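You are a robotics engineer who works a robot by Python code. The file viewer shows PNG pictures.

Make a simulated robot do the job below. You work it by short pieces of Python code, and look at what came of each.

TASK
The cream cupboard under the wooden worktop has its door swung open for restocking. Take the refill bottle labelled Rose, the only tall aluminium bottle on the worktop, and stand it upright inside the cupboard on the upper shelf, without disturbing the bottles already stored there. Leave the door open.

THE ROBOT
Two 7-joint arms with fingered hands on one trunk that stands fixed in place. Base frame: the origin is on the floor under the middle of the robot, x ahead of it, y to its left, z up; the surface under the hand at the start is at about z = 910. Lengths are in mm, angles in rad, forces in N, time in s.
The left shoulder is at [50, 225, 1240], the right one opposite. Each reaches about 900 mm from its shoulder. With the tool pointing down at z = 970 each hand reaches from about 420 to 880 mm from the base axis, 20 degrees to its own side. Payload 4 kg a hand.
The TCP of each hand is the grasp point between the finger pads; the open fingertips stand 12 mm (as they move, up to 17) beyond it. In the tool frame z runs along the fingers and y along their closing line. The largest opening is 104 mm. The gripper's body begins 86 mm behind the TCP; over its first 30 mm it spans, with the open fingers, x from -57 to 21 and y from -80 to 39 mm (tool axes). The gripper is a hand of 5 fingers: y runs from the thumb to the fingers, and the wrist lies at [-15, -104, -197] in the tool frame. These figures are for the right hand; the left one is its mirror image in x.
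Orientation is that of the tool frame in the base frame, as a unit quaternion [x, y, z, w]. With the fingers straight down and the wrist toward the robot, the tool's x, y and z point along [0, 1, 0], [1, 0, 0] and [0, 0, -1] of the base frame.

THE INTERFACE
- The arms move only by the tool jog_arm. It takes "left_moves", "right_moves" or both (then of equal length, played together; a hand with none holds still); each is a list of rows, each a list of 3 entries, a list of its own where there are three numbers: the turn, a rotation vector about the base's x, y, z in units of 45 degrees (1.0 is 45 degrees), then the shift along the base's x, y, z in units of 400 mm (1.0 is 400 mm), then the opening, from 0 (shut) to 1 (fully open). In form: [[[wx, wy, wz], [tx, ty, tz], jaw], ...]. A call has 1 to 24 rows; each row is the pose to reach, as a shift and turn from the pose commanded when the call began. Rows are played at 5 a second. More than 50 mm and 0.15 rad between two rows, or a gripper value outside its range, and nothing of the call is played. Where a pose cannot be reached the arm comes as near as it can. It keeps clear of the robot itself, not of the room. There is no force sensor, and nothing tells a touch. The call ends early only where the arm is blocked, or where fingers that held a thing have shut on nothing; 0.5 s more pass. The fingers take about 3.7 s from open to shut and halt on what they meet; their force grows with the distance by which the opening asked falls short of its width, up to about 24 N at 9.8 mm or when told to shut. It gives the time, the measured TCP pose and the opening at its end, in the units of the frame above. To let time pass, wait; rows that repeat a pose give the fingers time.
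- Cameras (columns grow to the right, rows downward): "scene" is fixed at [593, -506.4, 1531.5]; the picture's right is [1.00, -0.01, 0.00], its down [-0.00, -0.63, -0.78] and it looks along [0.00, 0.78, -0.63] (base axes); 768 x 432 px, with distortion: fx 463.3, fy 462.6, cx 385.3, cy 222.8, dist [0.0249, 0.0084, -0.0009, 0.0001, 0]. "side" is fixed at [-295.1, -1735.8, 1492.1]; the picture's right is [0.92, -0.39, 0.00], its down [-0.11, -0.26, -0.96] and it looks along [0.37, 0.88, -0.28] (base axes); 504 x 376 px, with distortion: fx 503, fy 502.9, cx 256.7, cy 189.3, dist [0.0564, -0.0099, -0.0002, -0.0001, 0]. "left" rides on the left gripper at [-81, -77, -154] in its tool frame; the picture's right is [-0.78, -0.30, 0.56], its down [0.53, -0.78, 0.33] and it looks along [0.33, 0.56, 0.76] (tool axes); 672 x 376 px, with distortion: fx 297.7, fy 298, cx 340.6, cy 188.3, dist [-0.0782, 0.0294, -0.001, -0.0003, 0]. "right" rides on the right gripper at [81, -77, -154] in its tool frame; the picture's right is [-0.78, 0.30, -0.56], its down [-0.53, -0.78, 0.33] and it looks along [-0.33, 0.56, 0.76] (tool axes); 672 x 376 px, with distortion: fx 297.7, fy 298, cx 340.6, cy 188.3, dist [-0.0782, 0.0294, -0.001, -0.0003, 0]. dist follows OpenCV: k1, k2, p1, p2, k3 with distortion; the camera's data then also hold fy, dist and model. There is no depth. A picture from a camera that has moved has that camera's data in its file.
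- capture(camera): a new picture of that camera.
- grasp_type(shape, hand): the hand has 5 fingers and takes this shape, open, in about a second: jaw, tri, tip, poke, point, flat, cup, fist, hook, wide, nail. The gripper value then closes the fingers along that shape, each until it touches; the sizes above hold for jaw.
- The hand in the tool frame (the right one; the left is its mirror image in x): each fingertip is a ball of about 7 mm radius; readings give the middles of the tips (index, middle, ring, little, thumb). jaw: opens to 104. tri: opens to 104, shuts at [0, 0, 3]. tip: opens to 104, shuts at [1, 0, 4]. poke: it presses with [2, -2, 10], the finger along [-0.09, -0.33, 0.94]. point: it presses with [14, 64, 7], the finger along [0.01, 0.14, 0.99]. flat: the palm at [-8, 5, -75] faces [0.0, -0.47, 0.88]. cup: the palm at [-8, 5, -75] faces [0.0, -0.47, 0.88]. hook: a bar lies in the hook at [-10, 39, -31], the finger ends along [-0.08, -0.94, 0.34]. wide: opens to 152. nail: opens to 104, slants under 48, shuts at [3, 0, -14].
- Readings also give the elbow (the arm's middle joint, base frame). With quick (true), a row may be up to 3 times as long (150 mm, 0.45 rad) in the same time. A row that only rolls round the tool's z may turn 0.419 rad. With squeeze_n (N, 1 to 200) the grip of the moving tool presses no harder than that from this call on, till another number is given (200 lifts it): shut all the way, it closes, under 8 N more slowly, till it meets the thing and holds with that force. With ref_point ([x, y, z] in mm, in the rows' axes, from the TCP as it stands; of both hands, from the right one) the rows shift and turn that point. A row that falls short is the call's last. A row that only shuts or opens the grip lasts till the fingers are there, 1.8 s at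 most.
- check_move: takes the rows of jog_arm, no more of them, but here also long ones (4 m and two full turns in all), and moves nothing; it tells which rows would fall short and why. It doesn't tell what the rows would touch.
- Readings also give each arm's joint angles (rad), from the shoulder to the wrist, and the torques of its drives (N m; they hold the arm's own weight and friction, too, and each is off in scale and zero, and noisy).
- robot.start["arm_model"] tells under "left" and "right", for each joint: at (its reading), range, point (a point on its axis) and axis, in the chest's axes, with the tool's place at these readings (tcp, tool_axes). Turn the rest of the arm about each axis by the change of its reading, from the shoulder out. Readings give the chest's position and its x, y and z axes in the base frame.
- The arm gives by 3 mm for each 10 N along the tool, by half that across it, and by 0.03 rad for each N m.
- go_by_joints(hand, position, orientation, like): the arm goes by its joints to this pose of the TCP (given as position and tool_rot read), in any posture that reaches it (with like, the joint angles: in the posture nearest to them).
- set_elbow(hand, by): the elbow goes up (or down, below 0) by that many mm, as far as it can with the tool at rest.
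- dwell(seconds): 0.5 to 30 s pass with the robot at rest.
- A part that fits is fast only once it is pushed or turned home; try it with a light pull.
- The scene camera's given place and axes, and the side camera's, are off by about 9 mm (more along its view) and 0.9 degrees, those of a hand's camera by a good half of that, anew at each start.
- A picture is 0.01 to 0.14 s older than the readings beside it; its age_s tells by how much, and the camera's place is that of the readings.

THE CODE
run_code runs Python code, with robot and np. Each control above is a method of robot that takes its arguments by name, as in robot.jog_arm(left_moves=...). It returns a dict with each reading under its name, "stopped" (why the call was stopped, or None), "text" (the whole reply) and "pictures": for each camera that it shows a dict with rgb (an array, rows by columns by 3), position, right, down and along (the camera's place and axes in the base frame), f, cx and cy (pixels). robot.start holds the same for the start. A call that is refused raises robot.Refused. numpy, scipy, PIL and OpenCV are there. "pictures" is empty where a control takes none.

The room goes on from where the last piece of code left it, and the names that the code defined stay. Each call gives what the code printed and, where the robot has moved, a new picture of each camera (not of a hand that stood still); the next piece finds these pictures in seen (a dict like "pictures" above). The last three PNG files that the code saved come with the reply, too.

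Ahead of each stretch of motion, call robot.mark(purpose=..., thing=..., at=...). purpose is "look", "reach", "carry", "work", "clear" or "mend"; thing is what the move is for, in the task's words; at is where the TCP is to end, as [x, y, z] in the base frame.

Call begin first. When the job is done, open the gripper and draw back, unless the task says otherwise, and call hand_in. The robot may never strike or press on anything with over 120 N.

Request:
begin()

```text
The code runs in /workdir/runs/start0.
time_s: 0.0
left_position: [451.5, 355.2, 1170.8]
left_tool_rot: [0.569, 0.822, 0.0, 0.0]
left_finger_gap: 103.9
left_shape: jaw
left_fingertips: [[-6.5, 58.2, 3.1], [10.6, 58.8, 3.9], [27.9, 59.7, -0.5], [42.5, 57.8, -18.9], [-0.1, -58.8, 2.2]]
left_joint angles: [-0.239, 1.932, 0.508, 2.21, 1.4, -1.297, 1.218]
left_joint torques: [12.09, 8.38, 7.57, -2.41, -0.96, 0.26, 0.04]
left_elbow: [100.6, 547.5, 1366.1]
right_position: [641.3, 0.9, 1122.3]
right_tool_rot: [0.57, 0.822, 0.0, 0.0]
right_finger_gap: 103.9
right_shape: jaw
right_fingertips: [[5.8, 58.3, 3.2], [-11.2, 59.3, 4.9], [-27.5, 57.9, -0.3], [-43.3, 57.5, -19.0], [-0.1, -59.4, 2.2]]
right_joint angles: [1.344, 0.258, -0.986, 1.454, 0.862, -1.529, 0.606]
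right_joint torques: [20.55, -1.14, 4.96, 2.34, -0.62, 0.68, 0.46]
right_elbow: [387.1, -302.7, 1174.5]
chest position: [0.7, 0.3, 1239.7]
chest axes: [[1.0, 0.0, 0.0], [0.0, 1.0, 0.0], [0.0, 0.0, 1.0]]
at 0 s; pictures: scene, right, left, side
```

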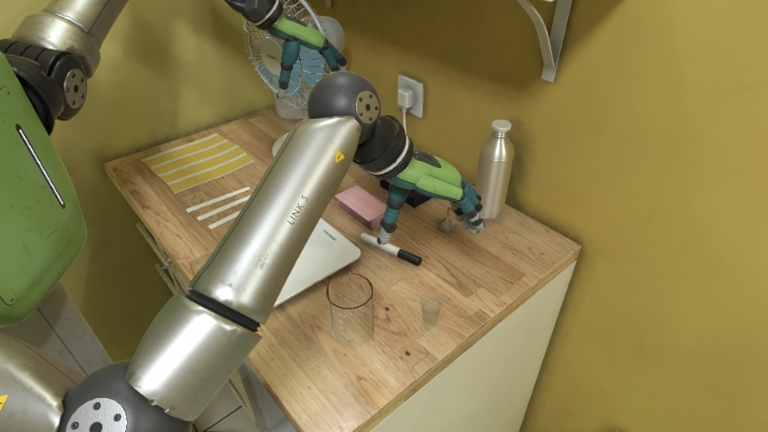

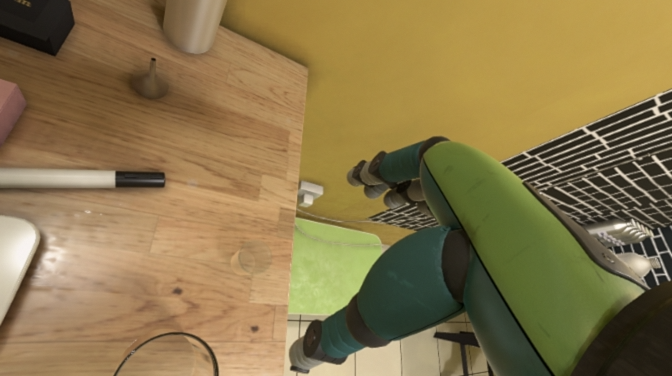

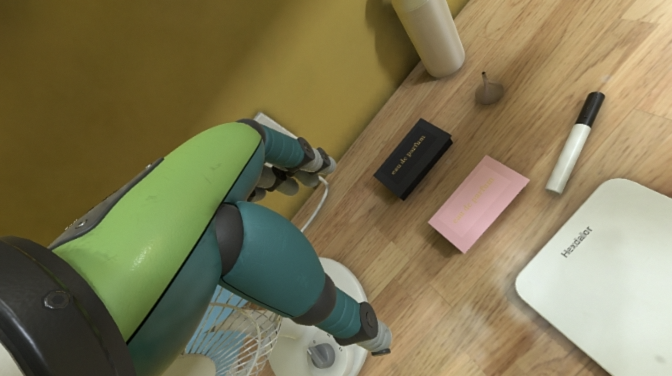

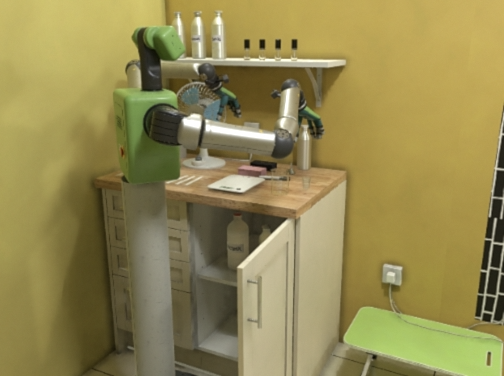

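```python
import numpy as np, cv2, json
from PIL import Image
S=robot.start
print(S.keys())
for k,v in S['pictures'].items():
    print(k,{a:(b if a!='rgb' else b.shape) for a,b in v.items()})
print(json.dumps(S['arm_model'],default=str))
def up(img,box,s,name):
    x0,y0,x1,y1=box
    im=Image.fromarray(img[y0:y1,x0:x1]).resize(((x1-x0)*s,(y1-y0)*s),Image.BICUBIC); im.save(name)
P=S['pictures']
up(P['side']['rgb'],(80,130,380,376),4,'a.png')
up(P['scene']['rgb'],(0,0,768,432),2,'b.png')
```

```text
dict_keys(['stopped', 'text', 'time_s', 'left_position', 'left_tool_rot', 'left_finger_gap', 'left_shape', 'left_fingertips', 'left_joint angles', 'left_joint torques', 'left_elbow', 'right_position', 'right_tool_rot', 'right_finger_gap', 'right_shape', 'right_fingertips', 'right_joint angles', 'right_joint torques', 'right_elbow', 'chest position', 'chest axes', 'pictures', 'arm_model'])
scene {'position': array([ 593. , -506.4, 1531.5]), 'right': array([ 1.    , -0.0059,  0.    ]), 'down': array([-0.0037, -0.6266, -0.7793]), 'along': array([ 0.0046,  0.7793, -0.6266]), 'f': 463.3, 'cx': 385.3, 'cy': 222.8, 'fy': 462.6, 'dist': array([ 0.0249,  0.0084, -0.0009,  0.0001,  0.    ]), 'model': 'radial', 'age_s': 0.091, 'rgb': (432, 768, 3)}
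right {'position': array([ 540.8,   48.6, 1277.6]), 'right': array([ 0.5489, -0.6244,  0.5559]), 'down': array([-0.5417, -0.772 , -0.3323]), 'along': array([ 0.6366, -0.1188, -0.762 ]), 'f': 297.7, 'cx': 340.6, 'cy': 188.3, 'fy': 298.0, 'dist': array([-0.0782,  0.0294, -0.001 , -0.0003,  0.    ]), 'model': 'radial', 'age_s': 0.089, 'rgb': (376, 672, 3)}
left {'position': array([ 407.2,  253. , 1323.8]), 'right': array([-0.0033, -0.8315, -0.5555]), 'down': array([-0.9153,  0.2263, -0.3331]), 'along': array([ 0.4027,  0.5073, -0.7619]), 'f': 297.7, 'cx': 340.6, 'cy': 188.3, 'fy': 298.0, 'dist': array([-0.0782,  0.0294, -0.001 , -0.0003,  0.    ]), 'model': 'radial', 'age_s': 0.07, 'rgb': (376, 672, 3)}
side {'position': array([ -295.1, -1735.8,  1492.1]), 'right': array([ 0.9221, -0.3869,  0.    ]), 'down': array([-0.1088, -0.2592, -0.9597]), 'along': array([ 0.3713,  0.8849, -0.2811]), 'f': 503.0, 'cx': 256.7, 'cy': 189.3, 'fy': 502.9, 'dist': array([ 0.0564, -0.0099, -0.0002, -0.0001,  0.    ]), 'model': 'radial', 'age_s': 0.067, 'rgb': (376, 504, 3)}
{"left": {"at": [-0.23946, 1.9326, 0.50841, 2.20889, 1.39993, -1.29678, 1.21876], "range": [[-1.15192, 2.96706], [-0.40143, 2.56563], [-2.56563, 2.56563], [0.03491, 2.51327], [-2.86234, 2.86234], [-2.00713, 2.00713], [-3.00197, 3.00197]], "point": [[50.0, 155.0, 0.0], [50.0, 225.0, 0.0], [58.8, 323.2, 36.1], [98.5, 548.9, 125.1], [187.1, 488.4, 131.7], [348.3, 332.3, 128.1], [379.3, 344.0, 84.2]], "axis": [[0.0, -1.0, 0.0], [0.9715, 0.0, -0.2372], [-0.084, -0.9352, -0.3439], [0.2791, 0.3093, -0.9091], [-0.7184, 0.6955, 0.016], [-0.5805, -0.5865, -0.5648], [-0.5635, -0.2115, 0.7986]], "slides": [false, false, false, false, false, false, false], "tcp": [451.4, 355.0, -69.1], "tool_axes": [[-0.3517, 0.9361, -0.0003], [0.9361,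 0.3517, 0.0], [0.0001, -0.0002, -1.0]]}, "right": {"at": [1.34408, 0.25796, -0.98646, 1.45316, 0.86272, -1.52873, 0.60493], "range": [[-1.15192, 2.96706], [-0.40143, 2.56563], [-2.56563, 2.56563], [0.03491, 2.51327], [-2.86234, 2.86234], [-2.00713, 2.00713], [-3.00197, 3.00197]], "point": [[50.0, -155.0, 0.0], [50.0, -225.0, 0.0], [148.9, -251.8, -22.8], [386.4, -298.2, -66.3], [450.8, -223.7, -23.1], [549.4, -50.7, 80.3], [580.4, -39.1, 36.4]], "axis": [[0.0, -1.0, 0.0], [-0.2248, 0.0, -0.9744], [0.9422, -0.2551, -0.2173], [0.0504, -0.5334, 0.8444], [0.4396, 0.771, 0.4608], [0.714, -0.6112, 0.3416], [0.563, 0.2111, -0.7991]], "slides": [false, false, false, false, false, false, false], "tcp": [641.8, 0.0, -117.0], "tool_axes": [[-0.3505, 0.9365, 0.0004], [0.9365, 0.3505, -0.0007], [-0.0008, 0.0001, -1.0]]}}
at 0 s; pictures: a.png, b.png
```

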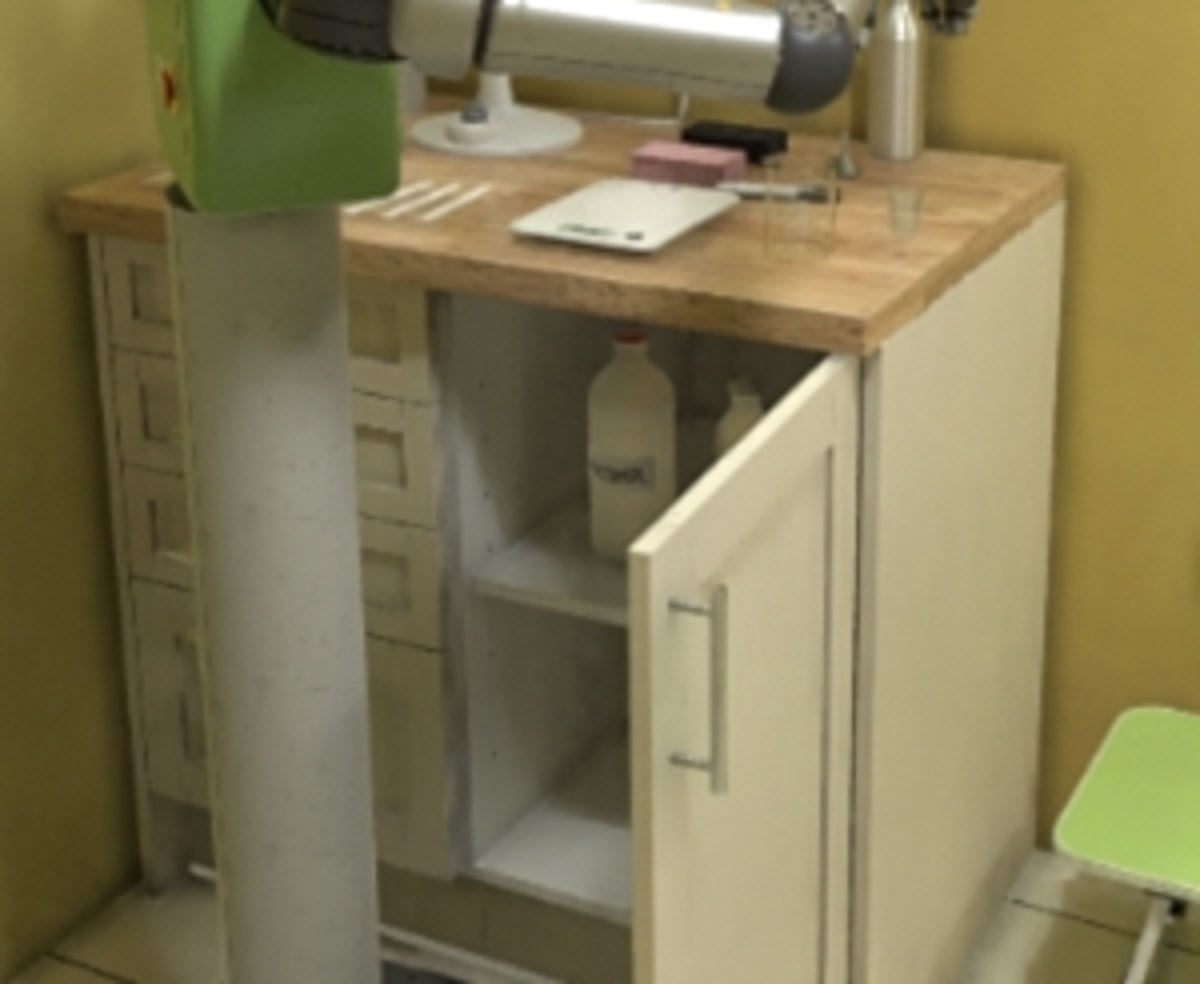

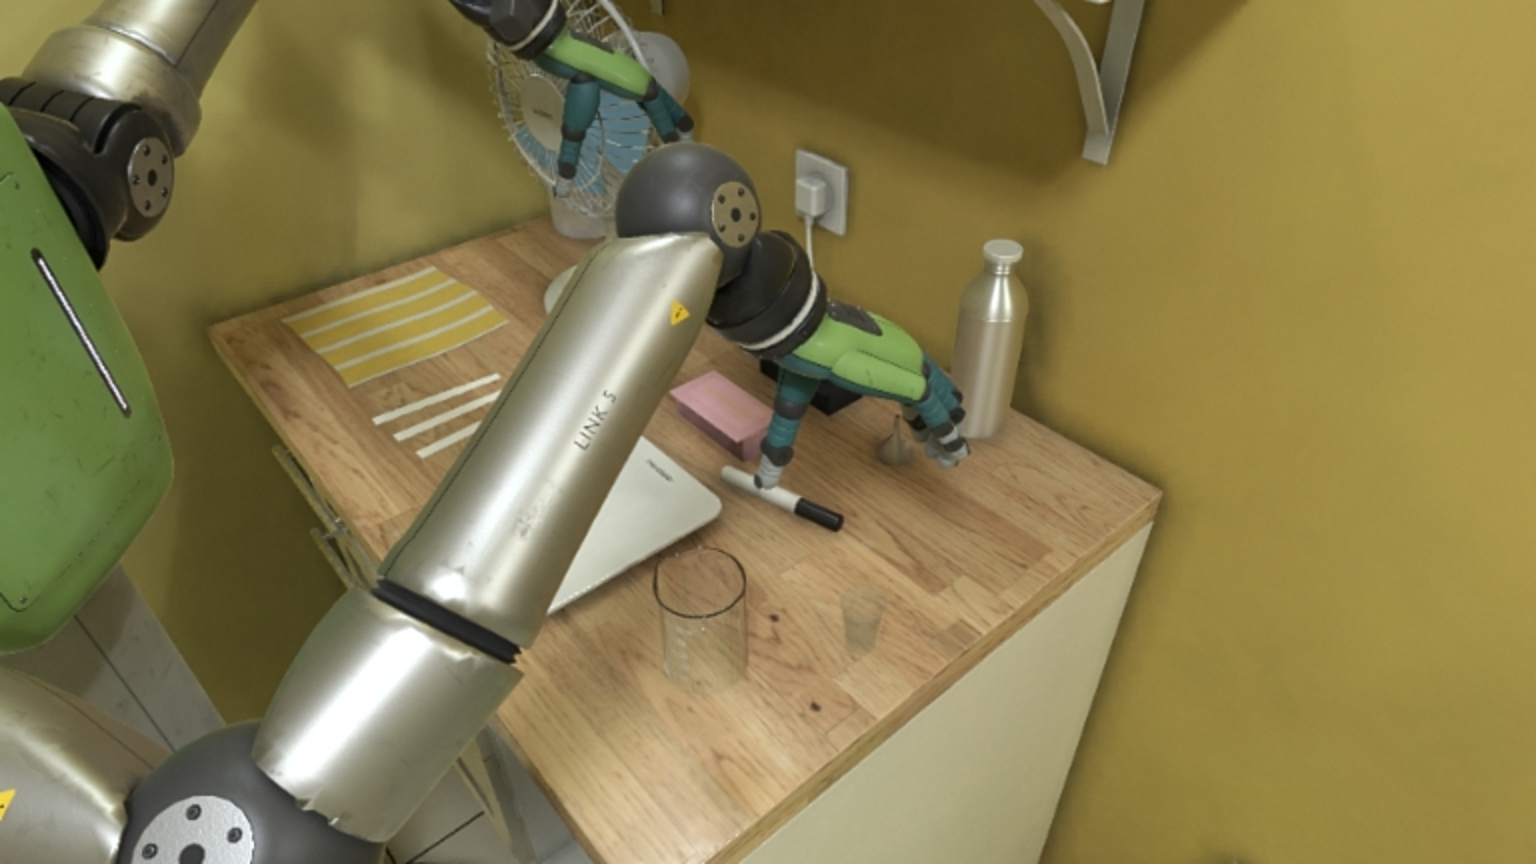

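```python
def K(c): return np.array([[c['f'],0,c['cx']],[0,c.get('fy',c['f']),c['cy']],[0,0,1.]])
def Rc(c): return np.array([c['right'],c['down'],c['along']]).T
def ray(c,uv):
    p=cv2.undistortPoints(np.array([[uv]],float),K(c),np.array(c['dist']))[0,0]
    d=Rc(c)@np.array([p[0],p[1],1]); return np.array(c['position'],float),d/np.linalg.norm(d)
def onz(c,uv,z):
    o,d=ray(c,uv); return o+d*(z-o[2])/d[2]
def onpl(c,uv,p,n):
    o,d=ray(c,uv); return o+d*((np.array(p)-o)@n)/(d@n)
def proj(c,X):
    X=np.atleast_2d(np.array(X,float)); Y=(X-c['position'])@Rc(c)
    return cv2.projectPoints(Y,np.zeros(3),np.zeros(3),K(c),np.array(c['dist']))[0][:,0]
def tri(*obs):
    A=np.zeros((3,3));b=np.zeros(3);rs=[]
    for c,uv in obs:
        o,d=ray(c,uv);M=np.eye(3)-np.outer(d,d);A+=M;b+=M@o;rs.append((o,M))
    X=np.linalg.solve(A,b); return X,[round(float(np.linalg.norm(M@(X-o))),1) for o,M in rs]
np.set_printoptions(precision=3,suppress=True)
sc,sd,L,R=P['scene'],P['side'],P['left'],P['right']
print('back right corner',onz(sc,(581,246),910),onz(sd,(80+1065/4,130+165/4),910),onz(R,(308,68),910))
print(tri((sc,(581,246)),(sd,(80+1065/4,130+165/4)),(R,(308,68))))
print('front right',onz(sd,(80+865/4,130+320/4),910))
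print('front left',onz(sc,(104,164),910),onz(sd,(80+60/4,130+197/4),910),tri((sc,(104,164)),(sd,(80+60/4,130+197/4))))
print('front edge sc',onz(sc,(300,430),910),onz(sc,(250,360),910))
print('right edge sc',onz(sc,(355,430),910),onz(R,(287,370),910))
print('bottle',onz(sc,(488,212),910),onz(sd,(80+895/4,130+153/4),910),onz(R,(189,35),910),onz(L,(445,60),910))
print('cap',tri((sc,(501.5,125)),(sd,(305,124))))
up(P['side']['rgb'],(270,100,350,200),10,'a.png')
up(P['scene']['rgb'],(420,100,560,250),7,'b.png')
up(P['side']['rgb'],(170,180,310,320),8,'c.png')
```

```text
back right corner [989.653 189.627 910.   ] [976.727 211.65  910.   ] [966.761 190.614 910.   ]
(array([976.613, 193.247, 910.119]), [13.3, 10.6, 6.6])
front right [ 502.544 -203.642  910.   ]
front left [-107.087  505.95   910.   ] [-120.202  515.975  910.   ] (array([-118.158,  520.663,  905.059]), [4.0, 4.0])
front edge sc [ 478.01  -186.633  910.   ] [384.562 -74.287 910.   ]
right edge sc [ 553.337 -187.294  910.   ] [ 607.328 -118.556  910.   ]
bottle [823.898 303.154 910.   ] [821.129 340.758 910.   ] [806.844 308.279 910.   ] [815.585 308.744 910.   ]
cap (array([ 815.451,  313.605, 1121.979]), [9.3, 9.3])
at 0 s; pictures: a.png, b.png, c.png
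```

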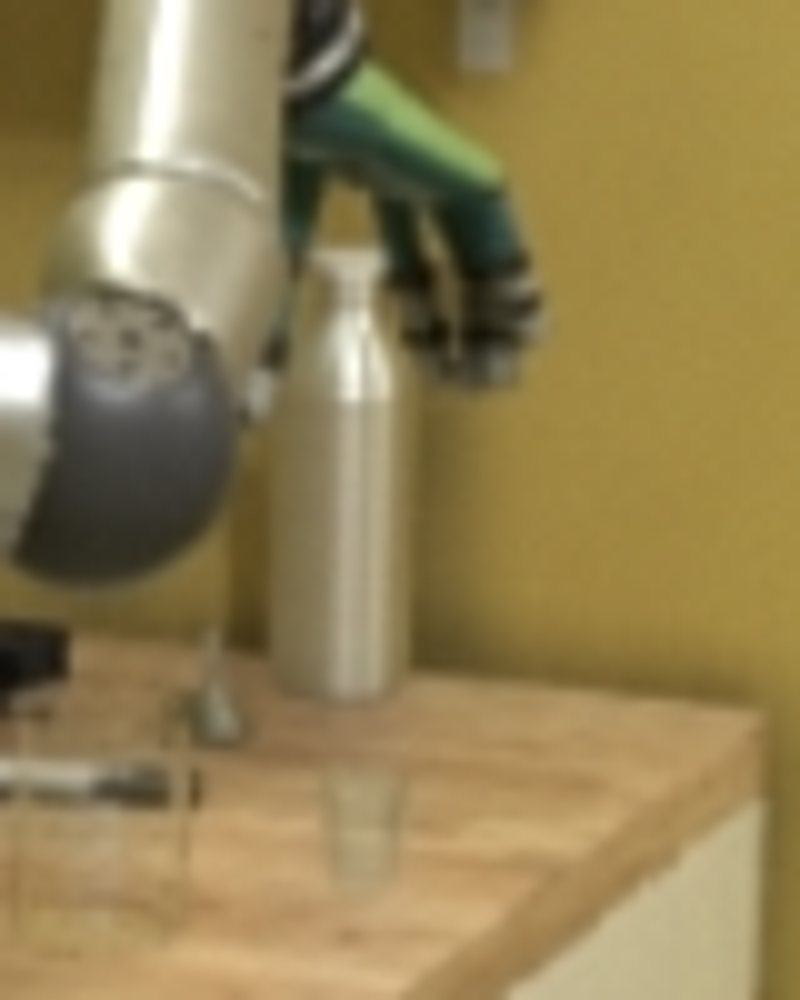

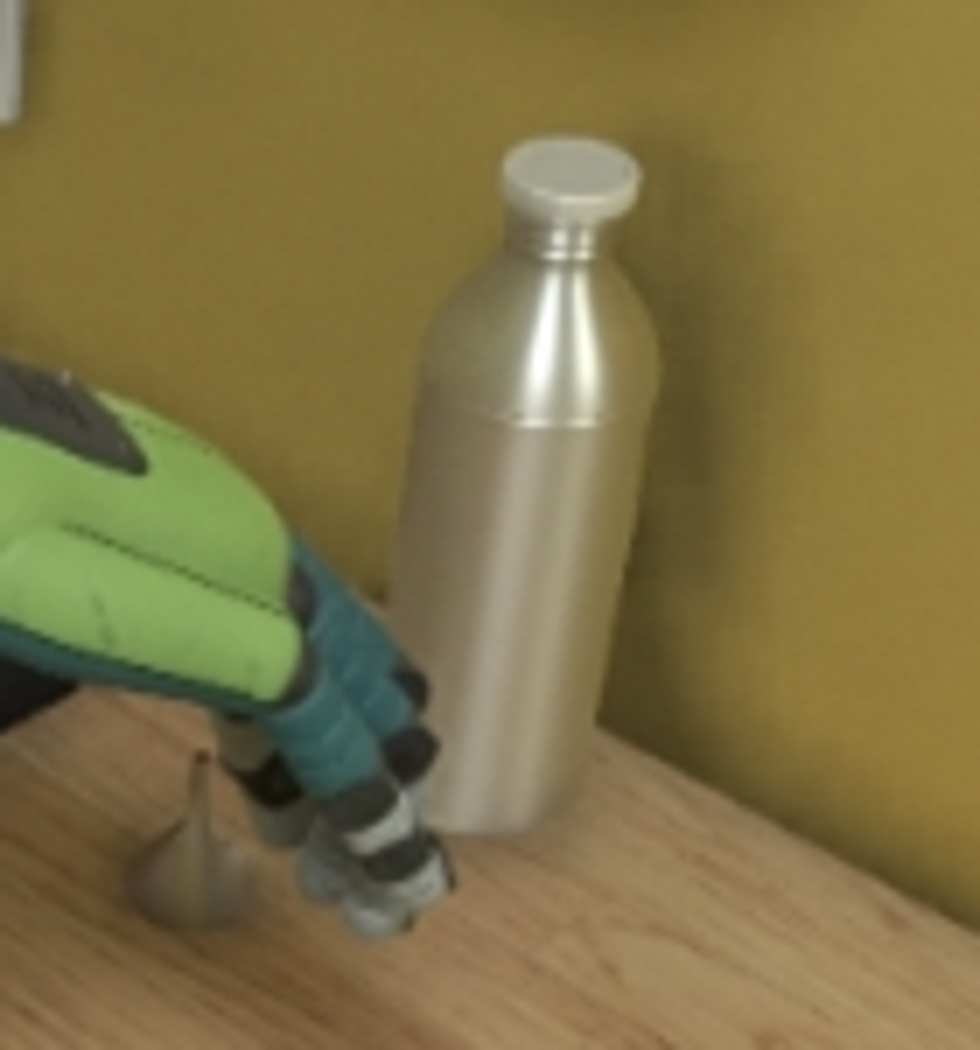

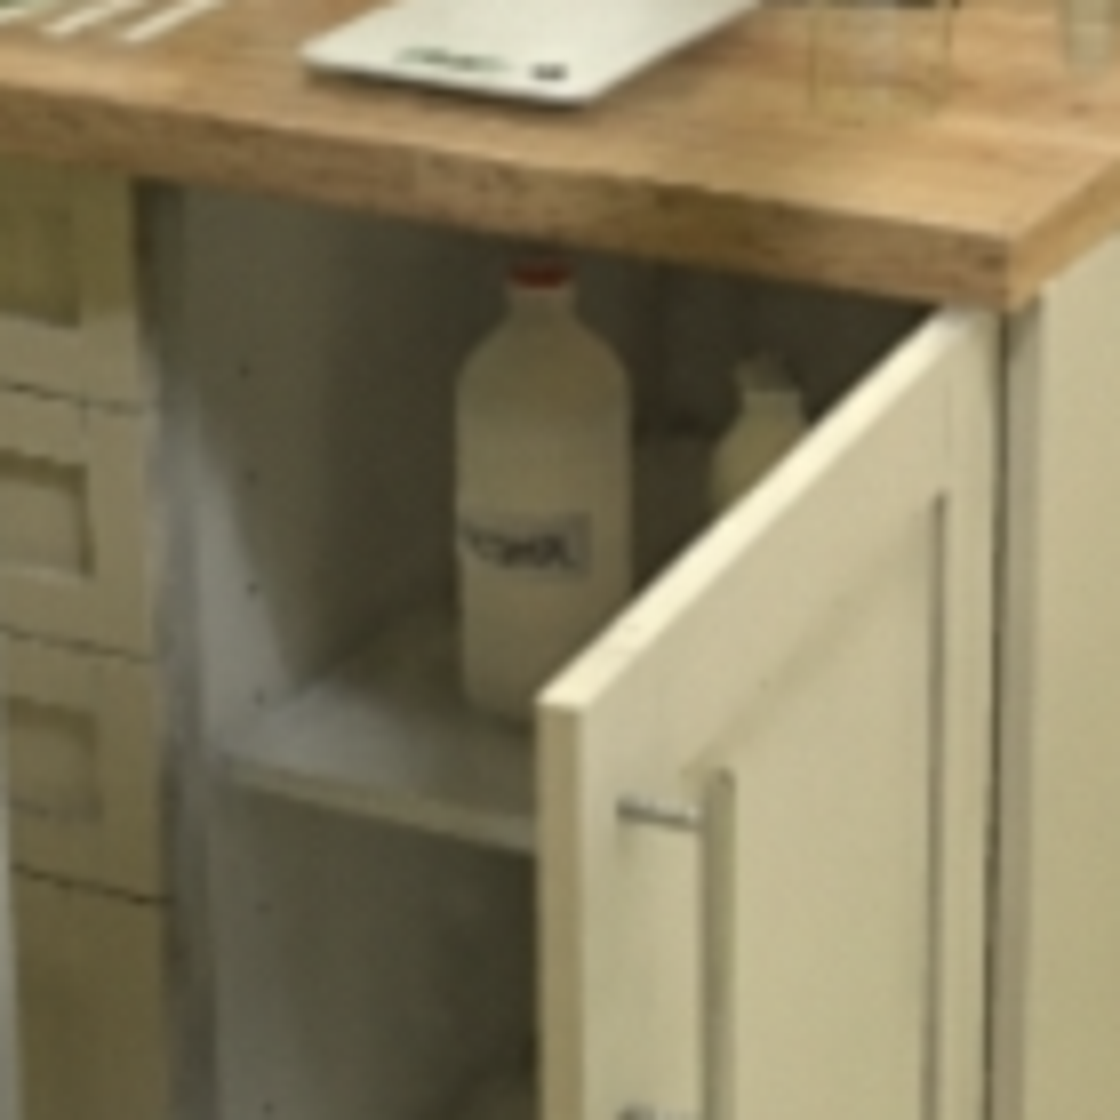

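```python
th=np.radians(40.4)
U=np.array([np.cos(th),np.sin(th),0]);V=np.array([-np.sin(th),np.cos(th),0]);Z=np.array([0,0,1.])
C=np.array([U,V,Z])
def c8(x,y): return (170+x/8-0.5+1/16,180+y/8-0.5+1/16)
def a4(x,y): return (80+x/4-0.5+1/8,130+y/4-0.5+1/8)
fr=C@onz(sd,c8(1008,240),910);print('fr',fr)
print('fl',C@onz(sd,a4(60,197),910),'br',C@onz(sd,a4(1065,165),910))
u0=fr[0]
print('under',C@onpl(sd,c8(1008,308),U*u0,U))
for du in (20,35):
  print(du)
  for n,p in dict(topleft=c8(135,180),topleft_in=c8(183,188),shelfL=c8(225,755),shelfLb=c8(225,778),shelfR=c8(535,825),botL=a4(475,865),botR=a4(630,912),sideR=c8(1042,300)).items():
    print(n,C@onpl(sd,p,U*(u0+du),U))
for z in (865,870):
  print('door',C@onz(sd,c8(540,700),z),C@onz(sd,c8(580,708),z),C@onz(sd,c8(950,308),z),C@onz(sd,c8(995,312),z))
for z in (540,560,580):
  print(z,'bottle front base',C@onz(sd,c8(545,722),z),C@onz(sd,c8(465,695),z),'shelf side',C@onz(sd,c8(225,755),z),C@onz(sd,c8(440,600),z))
for n,c,p,z in [('beaker top',sc,(350,291),1000),('beaker bottom',sc,(352,330),910),('shot',sc,(430,320),910),('funnel',sc,(448,225),910),('funnelR',R,(149,84),910),('funnelL',L,(489,94),910),('black',L,(451,137),935),('black',L,(422,118),935),('pink',L,(529,180),935)]:
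  print(n,C@onz(c,p,z))
print('bracket bottom',C@tri((sc,(548,81)),(sd,(319,107)))[0])
print('funnel tip',[C@tri((sc,(448.8,208)),(R,(153,59)),(L,(484,72)))[0]])
g=(255*(sd['rgb']/255.)**0.6).astype(np.uint8)
up(g,(180,195,300,300),10,'a.png')
up(sd['rgb'],(110,0,370,200),5,'b.png')
```

```text
fr [ 254.172 -476.677  910.   ]
fl [246.885 476.861 910.   ] br [ 887.12  -468.152  910.   ]
under [ 254.172 -477.425  877.533]
20
topleft [274.172  13.678 861.814]
topleft_in [274.172 -15.64  861.773]
shelfL [274.172 -29.184 548.761]
shelfLb [274.172 -28.69  535.336]
shelfR [ 274.172 -216.561  550.594]
botL [274.172 -20.28  199.959]
botR [ 274.172 -215.797  201.335]
sideR [ 274.172 -485.928  876.434]
35
topleft [289.172  24.248 855.992]
topleft_in [289.172  -5.341 855.95 ]
shelfL [289.172 -19.01  540.047]
shelfLb [289.172 -18.511 526.499]
shelfR [ 289.172 -208.118  541.897]
botL [289.172 -10.024 188.024]
botR [ 289.172 -207.347  189.413]
sideR [ 289.172 -479.973  870.747]
door [-181.214 -475.57   865.   ] [-180.588 -491.714  865.   ] [ 274.715 -440.134  865.   ] [ 279.065 -460.868  865.   ]
door [-190.531 -480.793  870.   ] [-189.91  -496.808  870.   ] [ 261.763 -445.64   870.   ] [ 266.078 -466.208  870.   ]
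540 bottle front base [ 401.277 -151.997  540.   ] [411.385 -96.011 540.   ] shelf side [289.253 -18.954 540.   ] [516.759 -18.322 540.   ]
560 bottle front base [ 364.495 -172.555  560.   ] [ 374.39  -117.744  560.   ] shelf side [254.824 -42.306 560.   ] [477.552 -41.687 560.   ]
580 bottle front base [ 327.712 -193.112  580.   ] [ 337.396 -139.477  580.   ] shelf side [220.395 -65.658 580.   ] [438.344 -65.053 580.   ]
beaker top [ 403.376 -361.235 1000.   ]
beaker bottom [ 400.228 -363.817  910.   ]
shot [ 513.291 -433.436  910.   ]
funnel [ 723.99  -277.028  910.   ]
funnelR [ 708.177 -263.97   910.   ]
funnelL [ 711.035 -267.669  910.   ]
black [ 699.026 -175.629  935.   ]
black [ 761.02  -178.752  935.   ]
pink [ 578.157 -178.484  935.   ]
bracket bottom [ 905.835 -322.303 1194.623]
funnel tip [array([ 717.012, -271.193,  953.493])]
at 0 s; pictures: a.png, b.png
```

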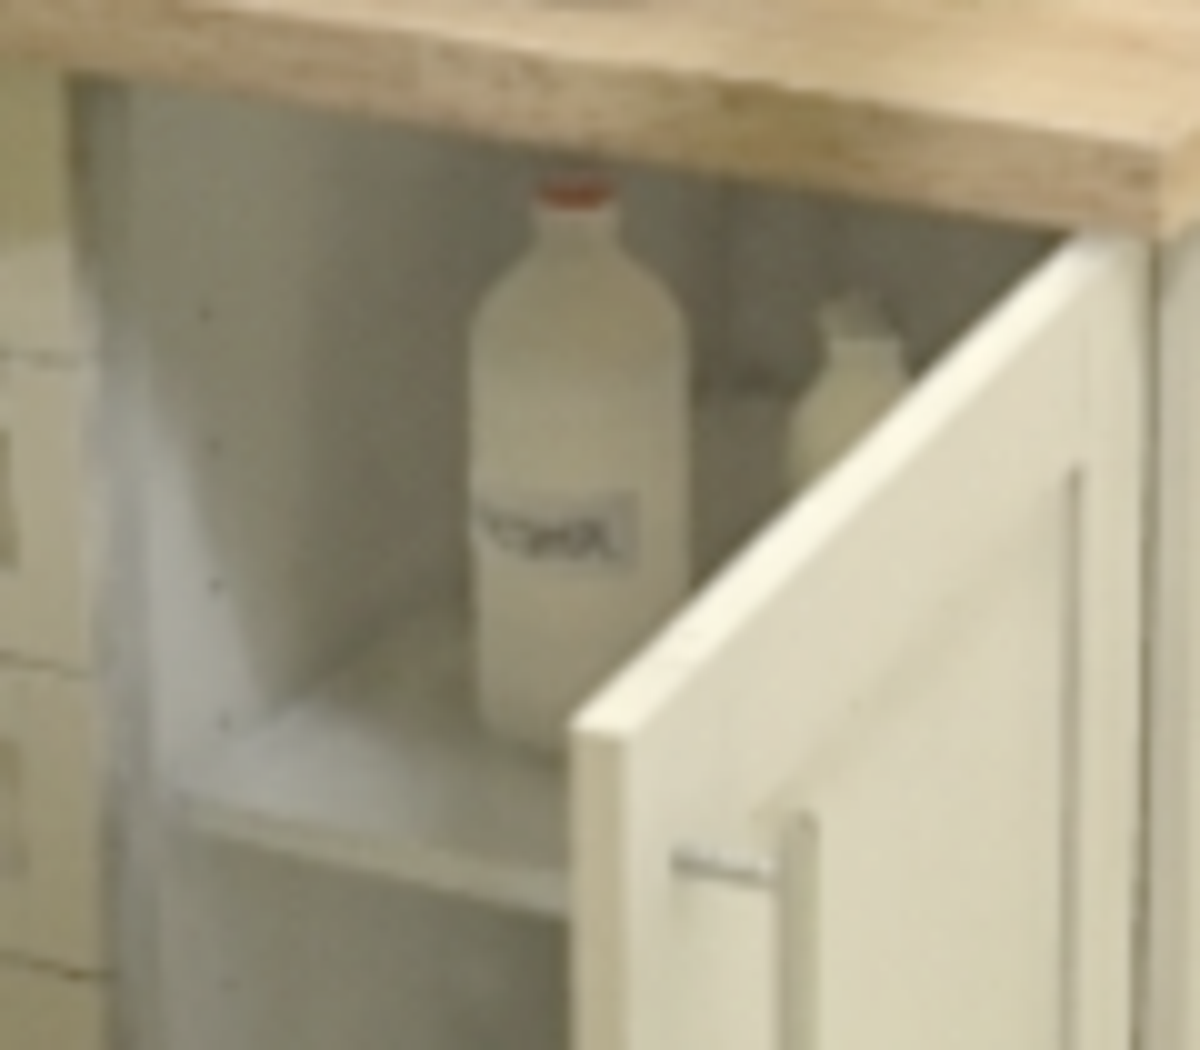

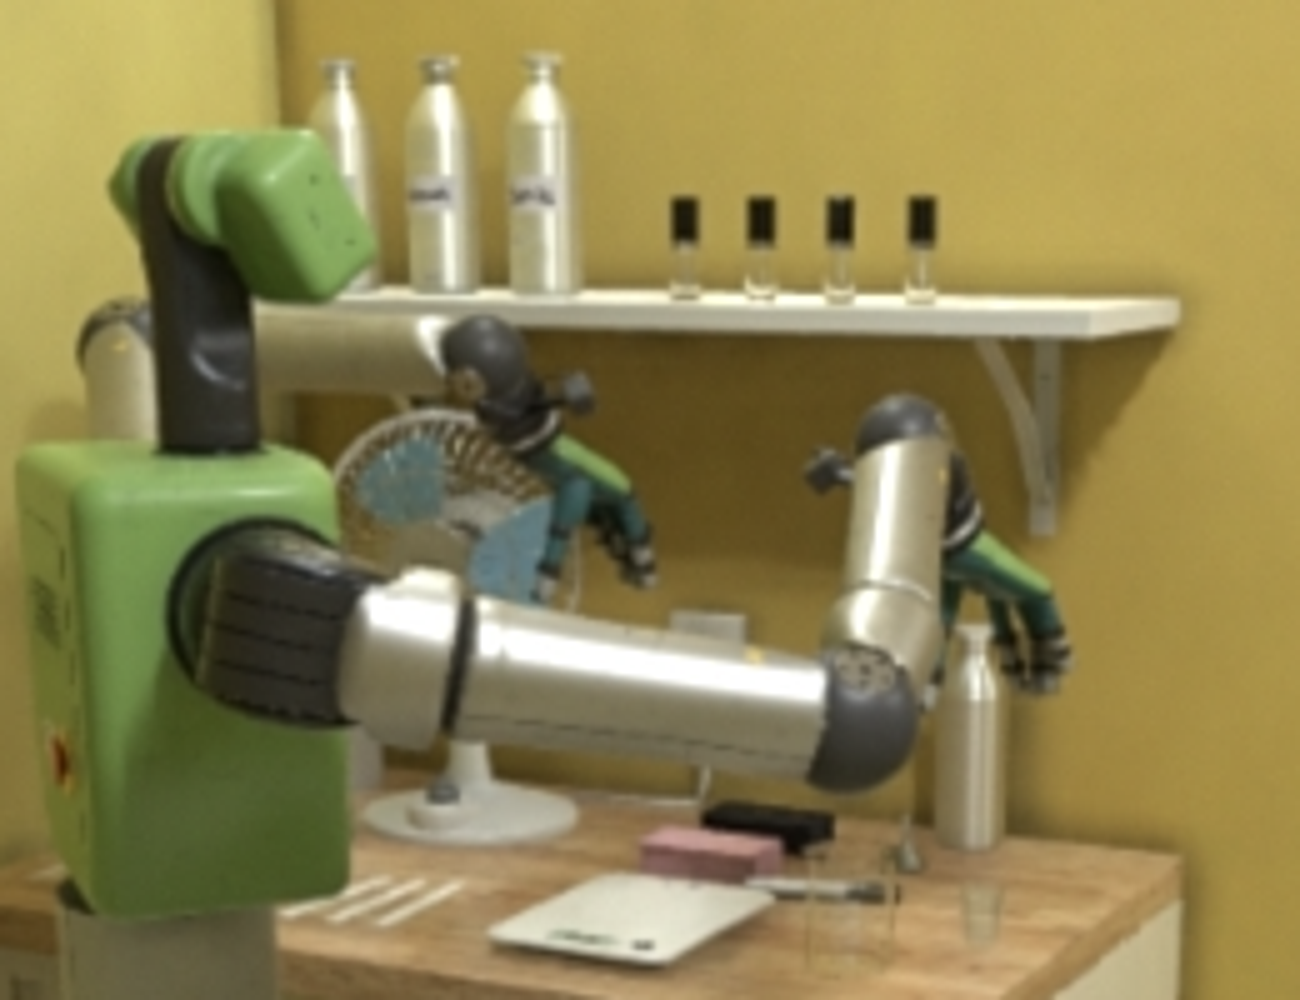

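```python
from scipy.spatial.transform import Rotation as Rot, Slerp
from scipy.optimize import least_squares
AM=S['arm_model'];CH=np.array([0,0,1240.])
def fk(h,q):
    m=AM[h];Rm=np.eye(3);t=np.zeros(3);pts=[]
    for i in range(7):
        p=np.array(m['point'][i]);a=np.array(m['axis'][i]);a=a/np.linalg.norm(a)
        pts.append(Rm@p+t+CH)
        Ri=Rot.from_rotvec(a*(q[i]-m['at'][i])).as_matrix()
        t=t+Rm@(p-Ri@p);Rm=Rm@Ri
    return Rm@np.array(m['tcp'])+t+CH,Rm@np.array(m['tool_axes']).T,np.array(pts)
def ori(h,head,tilt):
    a,t=np.radians(head),np.radians(tilt)
    z=np.array([np.cos(a)*np.cos(t),np.sin(a)*np.cos(t),-np.sin(t)])
    y=np.array([-np.sin(a),np.cos(a),0])*(1 if h=='left' else -1)
    return Rot.from_matrix(np.array([np.cross(y,z),y,z]).T)
cmd={h:(np.array(S[h+'_position']),Rot.from_quat(S[h+'_tool_rot'])) for h in ('left','right')}
def rows(h,path):
    p0,r0=cmd[h]
    return [[((r*r0.inv()).as_rotvec()/(np.pi/4)).tolist(),((np.array(p)-p0)/400).tolist(),float(j)] for p,r,j in path]
B=np.array([815,312,910.])
print(robot.check_move(right_moves=rows('right',[(B+[0,0,135],ori('right',62,15),1)]))['text'])
rg=ori('left',22,20);pg=B+[0,0,135]
H=np.array([590,50,1050.])
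lp=[(pg-rg.apply([0,0,100]),rg,1),(pg,rg,1),(pg+[-30,-25,90],rg,.6),(H+[0,0,135],ori('left',-40,20),.6),(H+[0,0,135],ori('left',-40,20),.6)]
rr=ori('right',80,20);pr=H+[0,0,90]
rp=[(pr-rr.apply([0,0,130]),rr,1)]*4+[(pr,rr,1)]
r=robot.check_move(left_moves=rows('left',lp),right_moves=rows('right',rp));print(r)
```

```text
right hand would fall short: row 1 (row 1: joint 2 at its end (1 is at the shoulder); short by 65.0 mm and 0.279 rad; no clear posture reaches the last pose from here)
right fingertips at the last pose, as now bent (base frame): [[869.0, 288.0, 1051.0], [868.0, 284.0, 1034.0], [864.0, 277.0, 1019.0], [852.0, 258.0, 1009.0], [764.0, 340.0, 1045.0]]
{'stopped': None, 'text': 'left hand would fall short: row 1, 2, 3, 4, 5 (row 1: joint 1, 7 at its end (1 is at the shoulder); short by 93.0 mm and 0.593 rad; another posture of the arm reaches the last pose)\nleft fingertips at the last pose, as now bent (base frame): [[631.0, 91.0, 1190.0], [628.0, 95.0, 1173.0], [621.0, 102.0, 1159.0], [602.0, 114.0, 1151.0], [553.0, 3.0, 1184.0]]\nright fingertips at the last pose, as now bent (base frame): [[648.0, 44.0, 1145.0], [649.0, 39.0, 1129.0], [647.0, 29.0, 1114.0], [641.0, 7.0, 1107.0], [533.0, 61.0, 1140.0]]', 'left hand would fall short': 'row 1, 2, 3, 4, 5 (row 1: joint 1, 7 at its end (1 is at the shoulder); short by 93.0 mm and 0.593 rad; another posture of the arm reaches the last pose)', 'left fingertips at the last pose, as now bent (base frame)': [[631.0, 91.0, 1190.0], [628.0, 95.0, 1173.0], [621.0, 102.0, 1159.0], [602.0, 114.0, 1151.0], [553.0, 3.0, 1184.0]], 'right fingertips at the last pose, as now bent (base frame)': [[648.0, 44.0, 1145.0], [649.0, 39.0, 1129.0], [647.0, 29.0, 1114.0], [641.0, 7.0, 1107.0], [533.0, 61.0, 1140.0]], 'pictures': {}}
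at 0 s; pictures: scene, side
```

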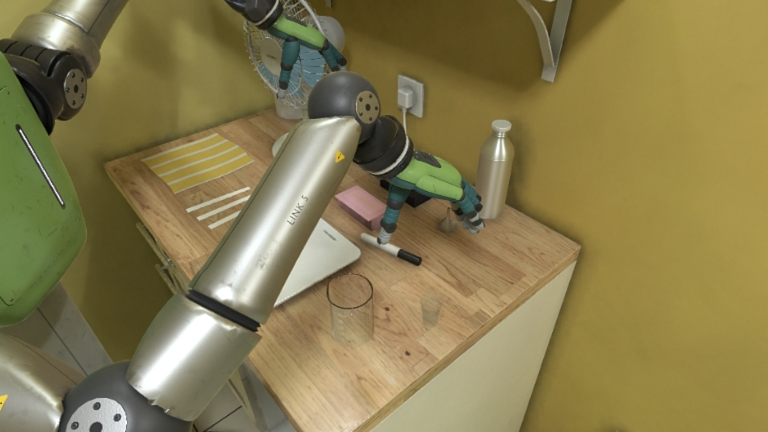

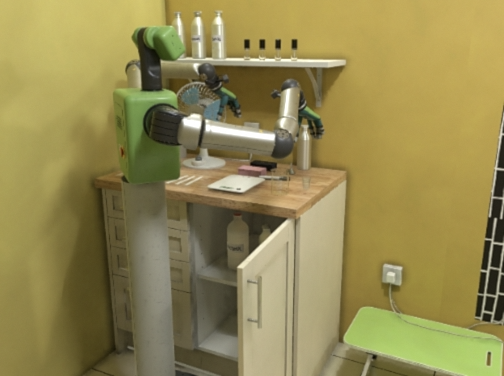

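```python
def lim(h): return np.array(AM[h]['range']).T
def swivel(h,pts):
    s,e,w=pts[1],pts[3],pts[5];n=(w-s)/np.linalg.norm(w-s)
    d=-Z-(-Z@n)*n;d/=np.linalg.norm(d);o=np.cross(n,d)*(1 if h=='left' else -1)
    return np.degrees(np.arctan2((e-s)@o,(e-s)@d))
def ik(h,p,r,q0,sw=None,w=0.5,el=None):
    lo,hi=lim(h);q0=np.clip(q0,lo+1e-3,hi-1e-3)
    def f(q):
        P_,R_,pts=fk(h,q)
        e=[P_-p,200*(Rot.from_matrix(R_)*r.inv()).as_rotvec(),w*(q-q0)]
        if sw is not None: e.append([((swivel(h,pts)-sw+180)%360-180)*1.0])
        return np.concatenate(e)
    s=least_squares(f,q0,bounds=(lo,hi),max_nfev=60)
    return s.x,np.linalg.norm(s.fun[:6])
qL=np.array(S['left_joint angles']);qR=np.array(S['right_joint angles'])
print(swivel('left',fk('left',qL)[2]),swivel('right',fk('right',qR)[2]))
rng=np.random.default_rng(0)
def sols(h,p,r,sws):
  lo,hi=lim(h)
  for sw in sws:
    got=[]
    for i in range(14):
        q,e=ik(h,p,r,rng.uniform(lo,hi),sw,w=0.001)
        if e<1 and abs(swivel(h,fk(h,q)[2])-sw)<2 and not any(np.abs(q-g).max()<.1 for g in got): got.append(q)
    for q in got: print(sw,q,'elbow',fk(h,q)[2][3].round(),'wrist',fk(h,q)[2][5].round())
sols('left',pg,rg,(30,60,90,120))
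print();sols('left',*cmd['left'],(60,90,110))
print();sols('right',pr,rr,(60,90))
print('fan',C@tri((sc,(272,57)),(sd,(110+432/5,548/5)))[0],tri((sc,(272,57)),(sd,(110+432/5,548/5))),onz(sd,(110+472/5,815/5),915),onz(L,(322,325),915))
```

```text
101.31484636100375 58.638681336213246
30 [ 1.044  0.066 -0.561  0.742  2.384  1.417 -0.379] elbow [ 361.  237. 1079.] wrist [ 677.  144. 1098.]
30 [ 1.044  0.065 -0.561  0.741 -0.757 -1.416  2.763] elbow [ 361.  237. 1079.] wrist [ 678.  144. 1098.]
60 [ 1.178  0.191 -1.07   0.741 -0.288 -1.513  2.932] elbow [ 374.  274. 1116.] wrist [ 678.  144. 1098.]
60 [ 1.178  0.191 -1.07   0.742  2.854  1.514 -0.21 ] elbow [ 374.  274. 1116.] wrist [ 678.  144. 1098.]
120 [ 1.537  0.181 -2.128  0.741 -2.48   1.443  0.159] elbow [ 397.  271. 1218.] wrist [ 678.  144. 1098.]
120 [ 1.537  0.181 -2.128  0.741  0.661 -1.443 -2.982] elbow [ 397.  271. 1218.] wrist [ 678.  144. 1098.]

60 [ 0.99   1.164 -0.424  2.209  1.09  -1.922  1.011] elbow [ 182.  543. 1175.] wrist [ 348.  332. 1368.]
60 [ 0.99   1.164 -0.423  2.209 -2.052  1.923 -2.131] elbow [ 182.  543. 1175.] wrist [ 348.  333. 1368.]
90 [ 2.5    1.337 -2.15   2.209  1.327 -1.474  1.181] elbow [ 117.  562. 1311.] wrist [ 348.  332. 1368.]
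90 [-0.641  1.804  0.992  2.209  1.327 -1.474  1.181] elbow [ 117.  562. 1311.] wrist [ 348.  332. 1368.]
90 [ 2.501  1.337 -2.151  2.209 -1.815  1.474 -1.961] elbow [ 117.  562. 1311.] wrist [ 348.  333. 1368.]
90 [-0.64   1.804  0.991  2.208 -1.815  1.474 -1.961] elbow [ 117.  562. 1311.] wrist [ 348.  333. 1368.]
110 [-0.111  2.053  0.316  2.209  1.453 -1.16   1.24 ] elbow [  88.  532. 1405.] wrist [ 348.  332. 1368.]
110 [-0.111  2.053  0.315  2.208 -1.688  1.16  -1.902] elbow [  87.  532. 1405.] wrist [ 348.  333. 1368.]

60 [ 0.992  0.559 -0.998  1.931 -2.586  0.773 -1.189] elbow [ 312. -396. 1082.] wrist [ 454. -119. 1193.]
60 [ 0.992  0.559 -0.998  1.931  0.555 -0.773  1.953] elbow [ 312. -396. 1082.] wrist [ 454. -119. 1193.]
90 [ 1.485  0.672 -1.607  1.931  0.329 -0.576  2.596] elbow [ 335. -427. 1215.] wrist [ 454. -120. 1193.]
90 [ 1.486  0.672 -1.607  1.931 -2.812  0.576 -0.545] elbow [ 335. -427. 1215.] wrist [ 454. -119. 1193.]
fan [ 596.723  160.185 1186.235] (array([ 350.609,  508.735, 1186.235]), [7.7, 7.7]) [407.521 609.643 915.   ] [395.919 561.511 915.   ]
at 0 s; pictures: none, as the robot has not moved
```

```python
def avg(cam,n=6):
    ps=[robot.capture(camera=cam)['pictures'][cam] for i in range(n)]
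    c=dict(ps[0]);c['rgb']=np.mean([p['rgb'] for p in ps],0).round().astype(np.uint8);return c
A0={k:avg(k) for k in ('scene','side','left','right')}
def grid(c,box,s,name,pts=None,step=10,gam=1):
    x0,y0,x1,y1=box
    img=(255*(c['rgb']/255.)**gam).astype(np.uint8)
    im=np.array(Image.fromarray(img[y0:y1,x0:x1]).resize(((x1-x0)*s,(y1-y0)*s),Image.BICUBIC))
    f=lambda x,y:(int((x-x0+.5)*s),int((y-y0+.5)*s))
    for x in range(-(-x0//step)*step,x1,step):
        cv2.putText(im,str(x),(f(x,0)[0]-10,10),0,.35,(255,0,0),1)
        for y in range(-(-y0//step)*step,y1,step): cv2.circle(im,f(x,y),1,(0,0,255),-1)
    for y in range(-(-y0//step)*step,y1,step): cv2.putText(im,str(y),(0,f(0,y)[1]+4),0,.35,(255,0,0),1)
    if pts is not None:
        for p in proj(c,pts):
            if abs(p).max()<3000: cv2.circle(im,f(*p),2,(255,0,255),-1)
    Image.fromarray(im).save(name)
def tips(r,h): return np.array(r[h+'_position'])+Rot.from_quat(r[h+'_tool_rot']).apply(r[h+'_fingertips'])
T=np.vstack([tips(S,'left'),tips(S,'right')])
grid(A0['scene'],(220,0,600,300),4,'a.png',T,20)
grid(A0['left'],(280,0,672,376),3,'b.png',tips(S,'left'),20)
grid(A0['right'],(0,0,420,376),3,'c.png',tips(S,'right'),20)
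```

```text
at 0 s; pictures: a.png, b.png, c.png
```

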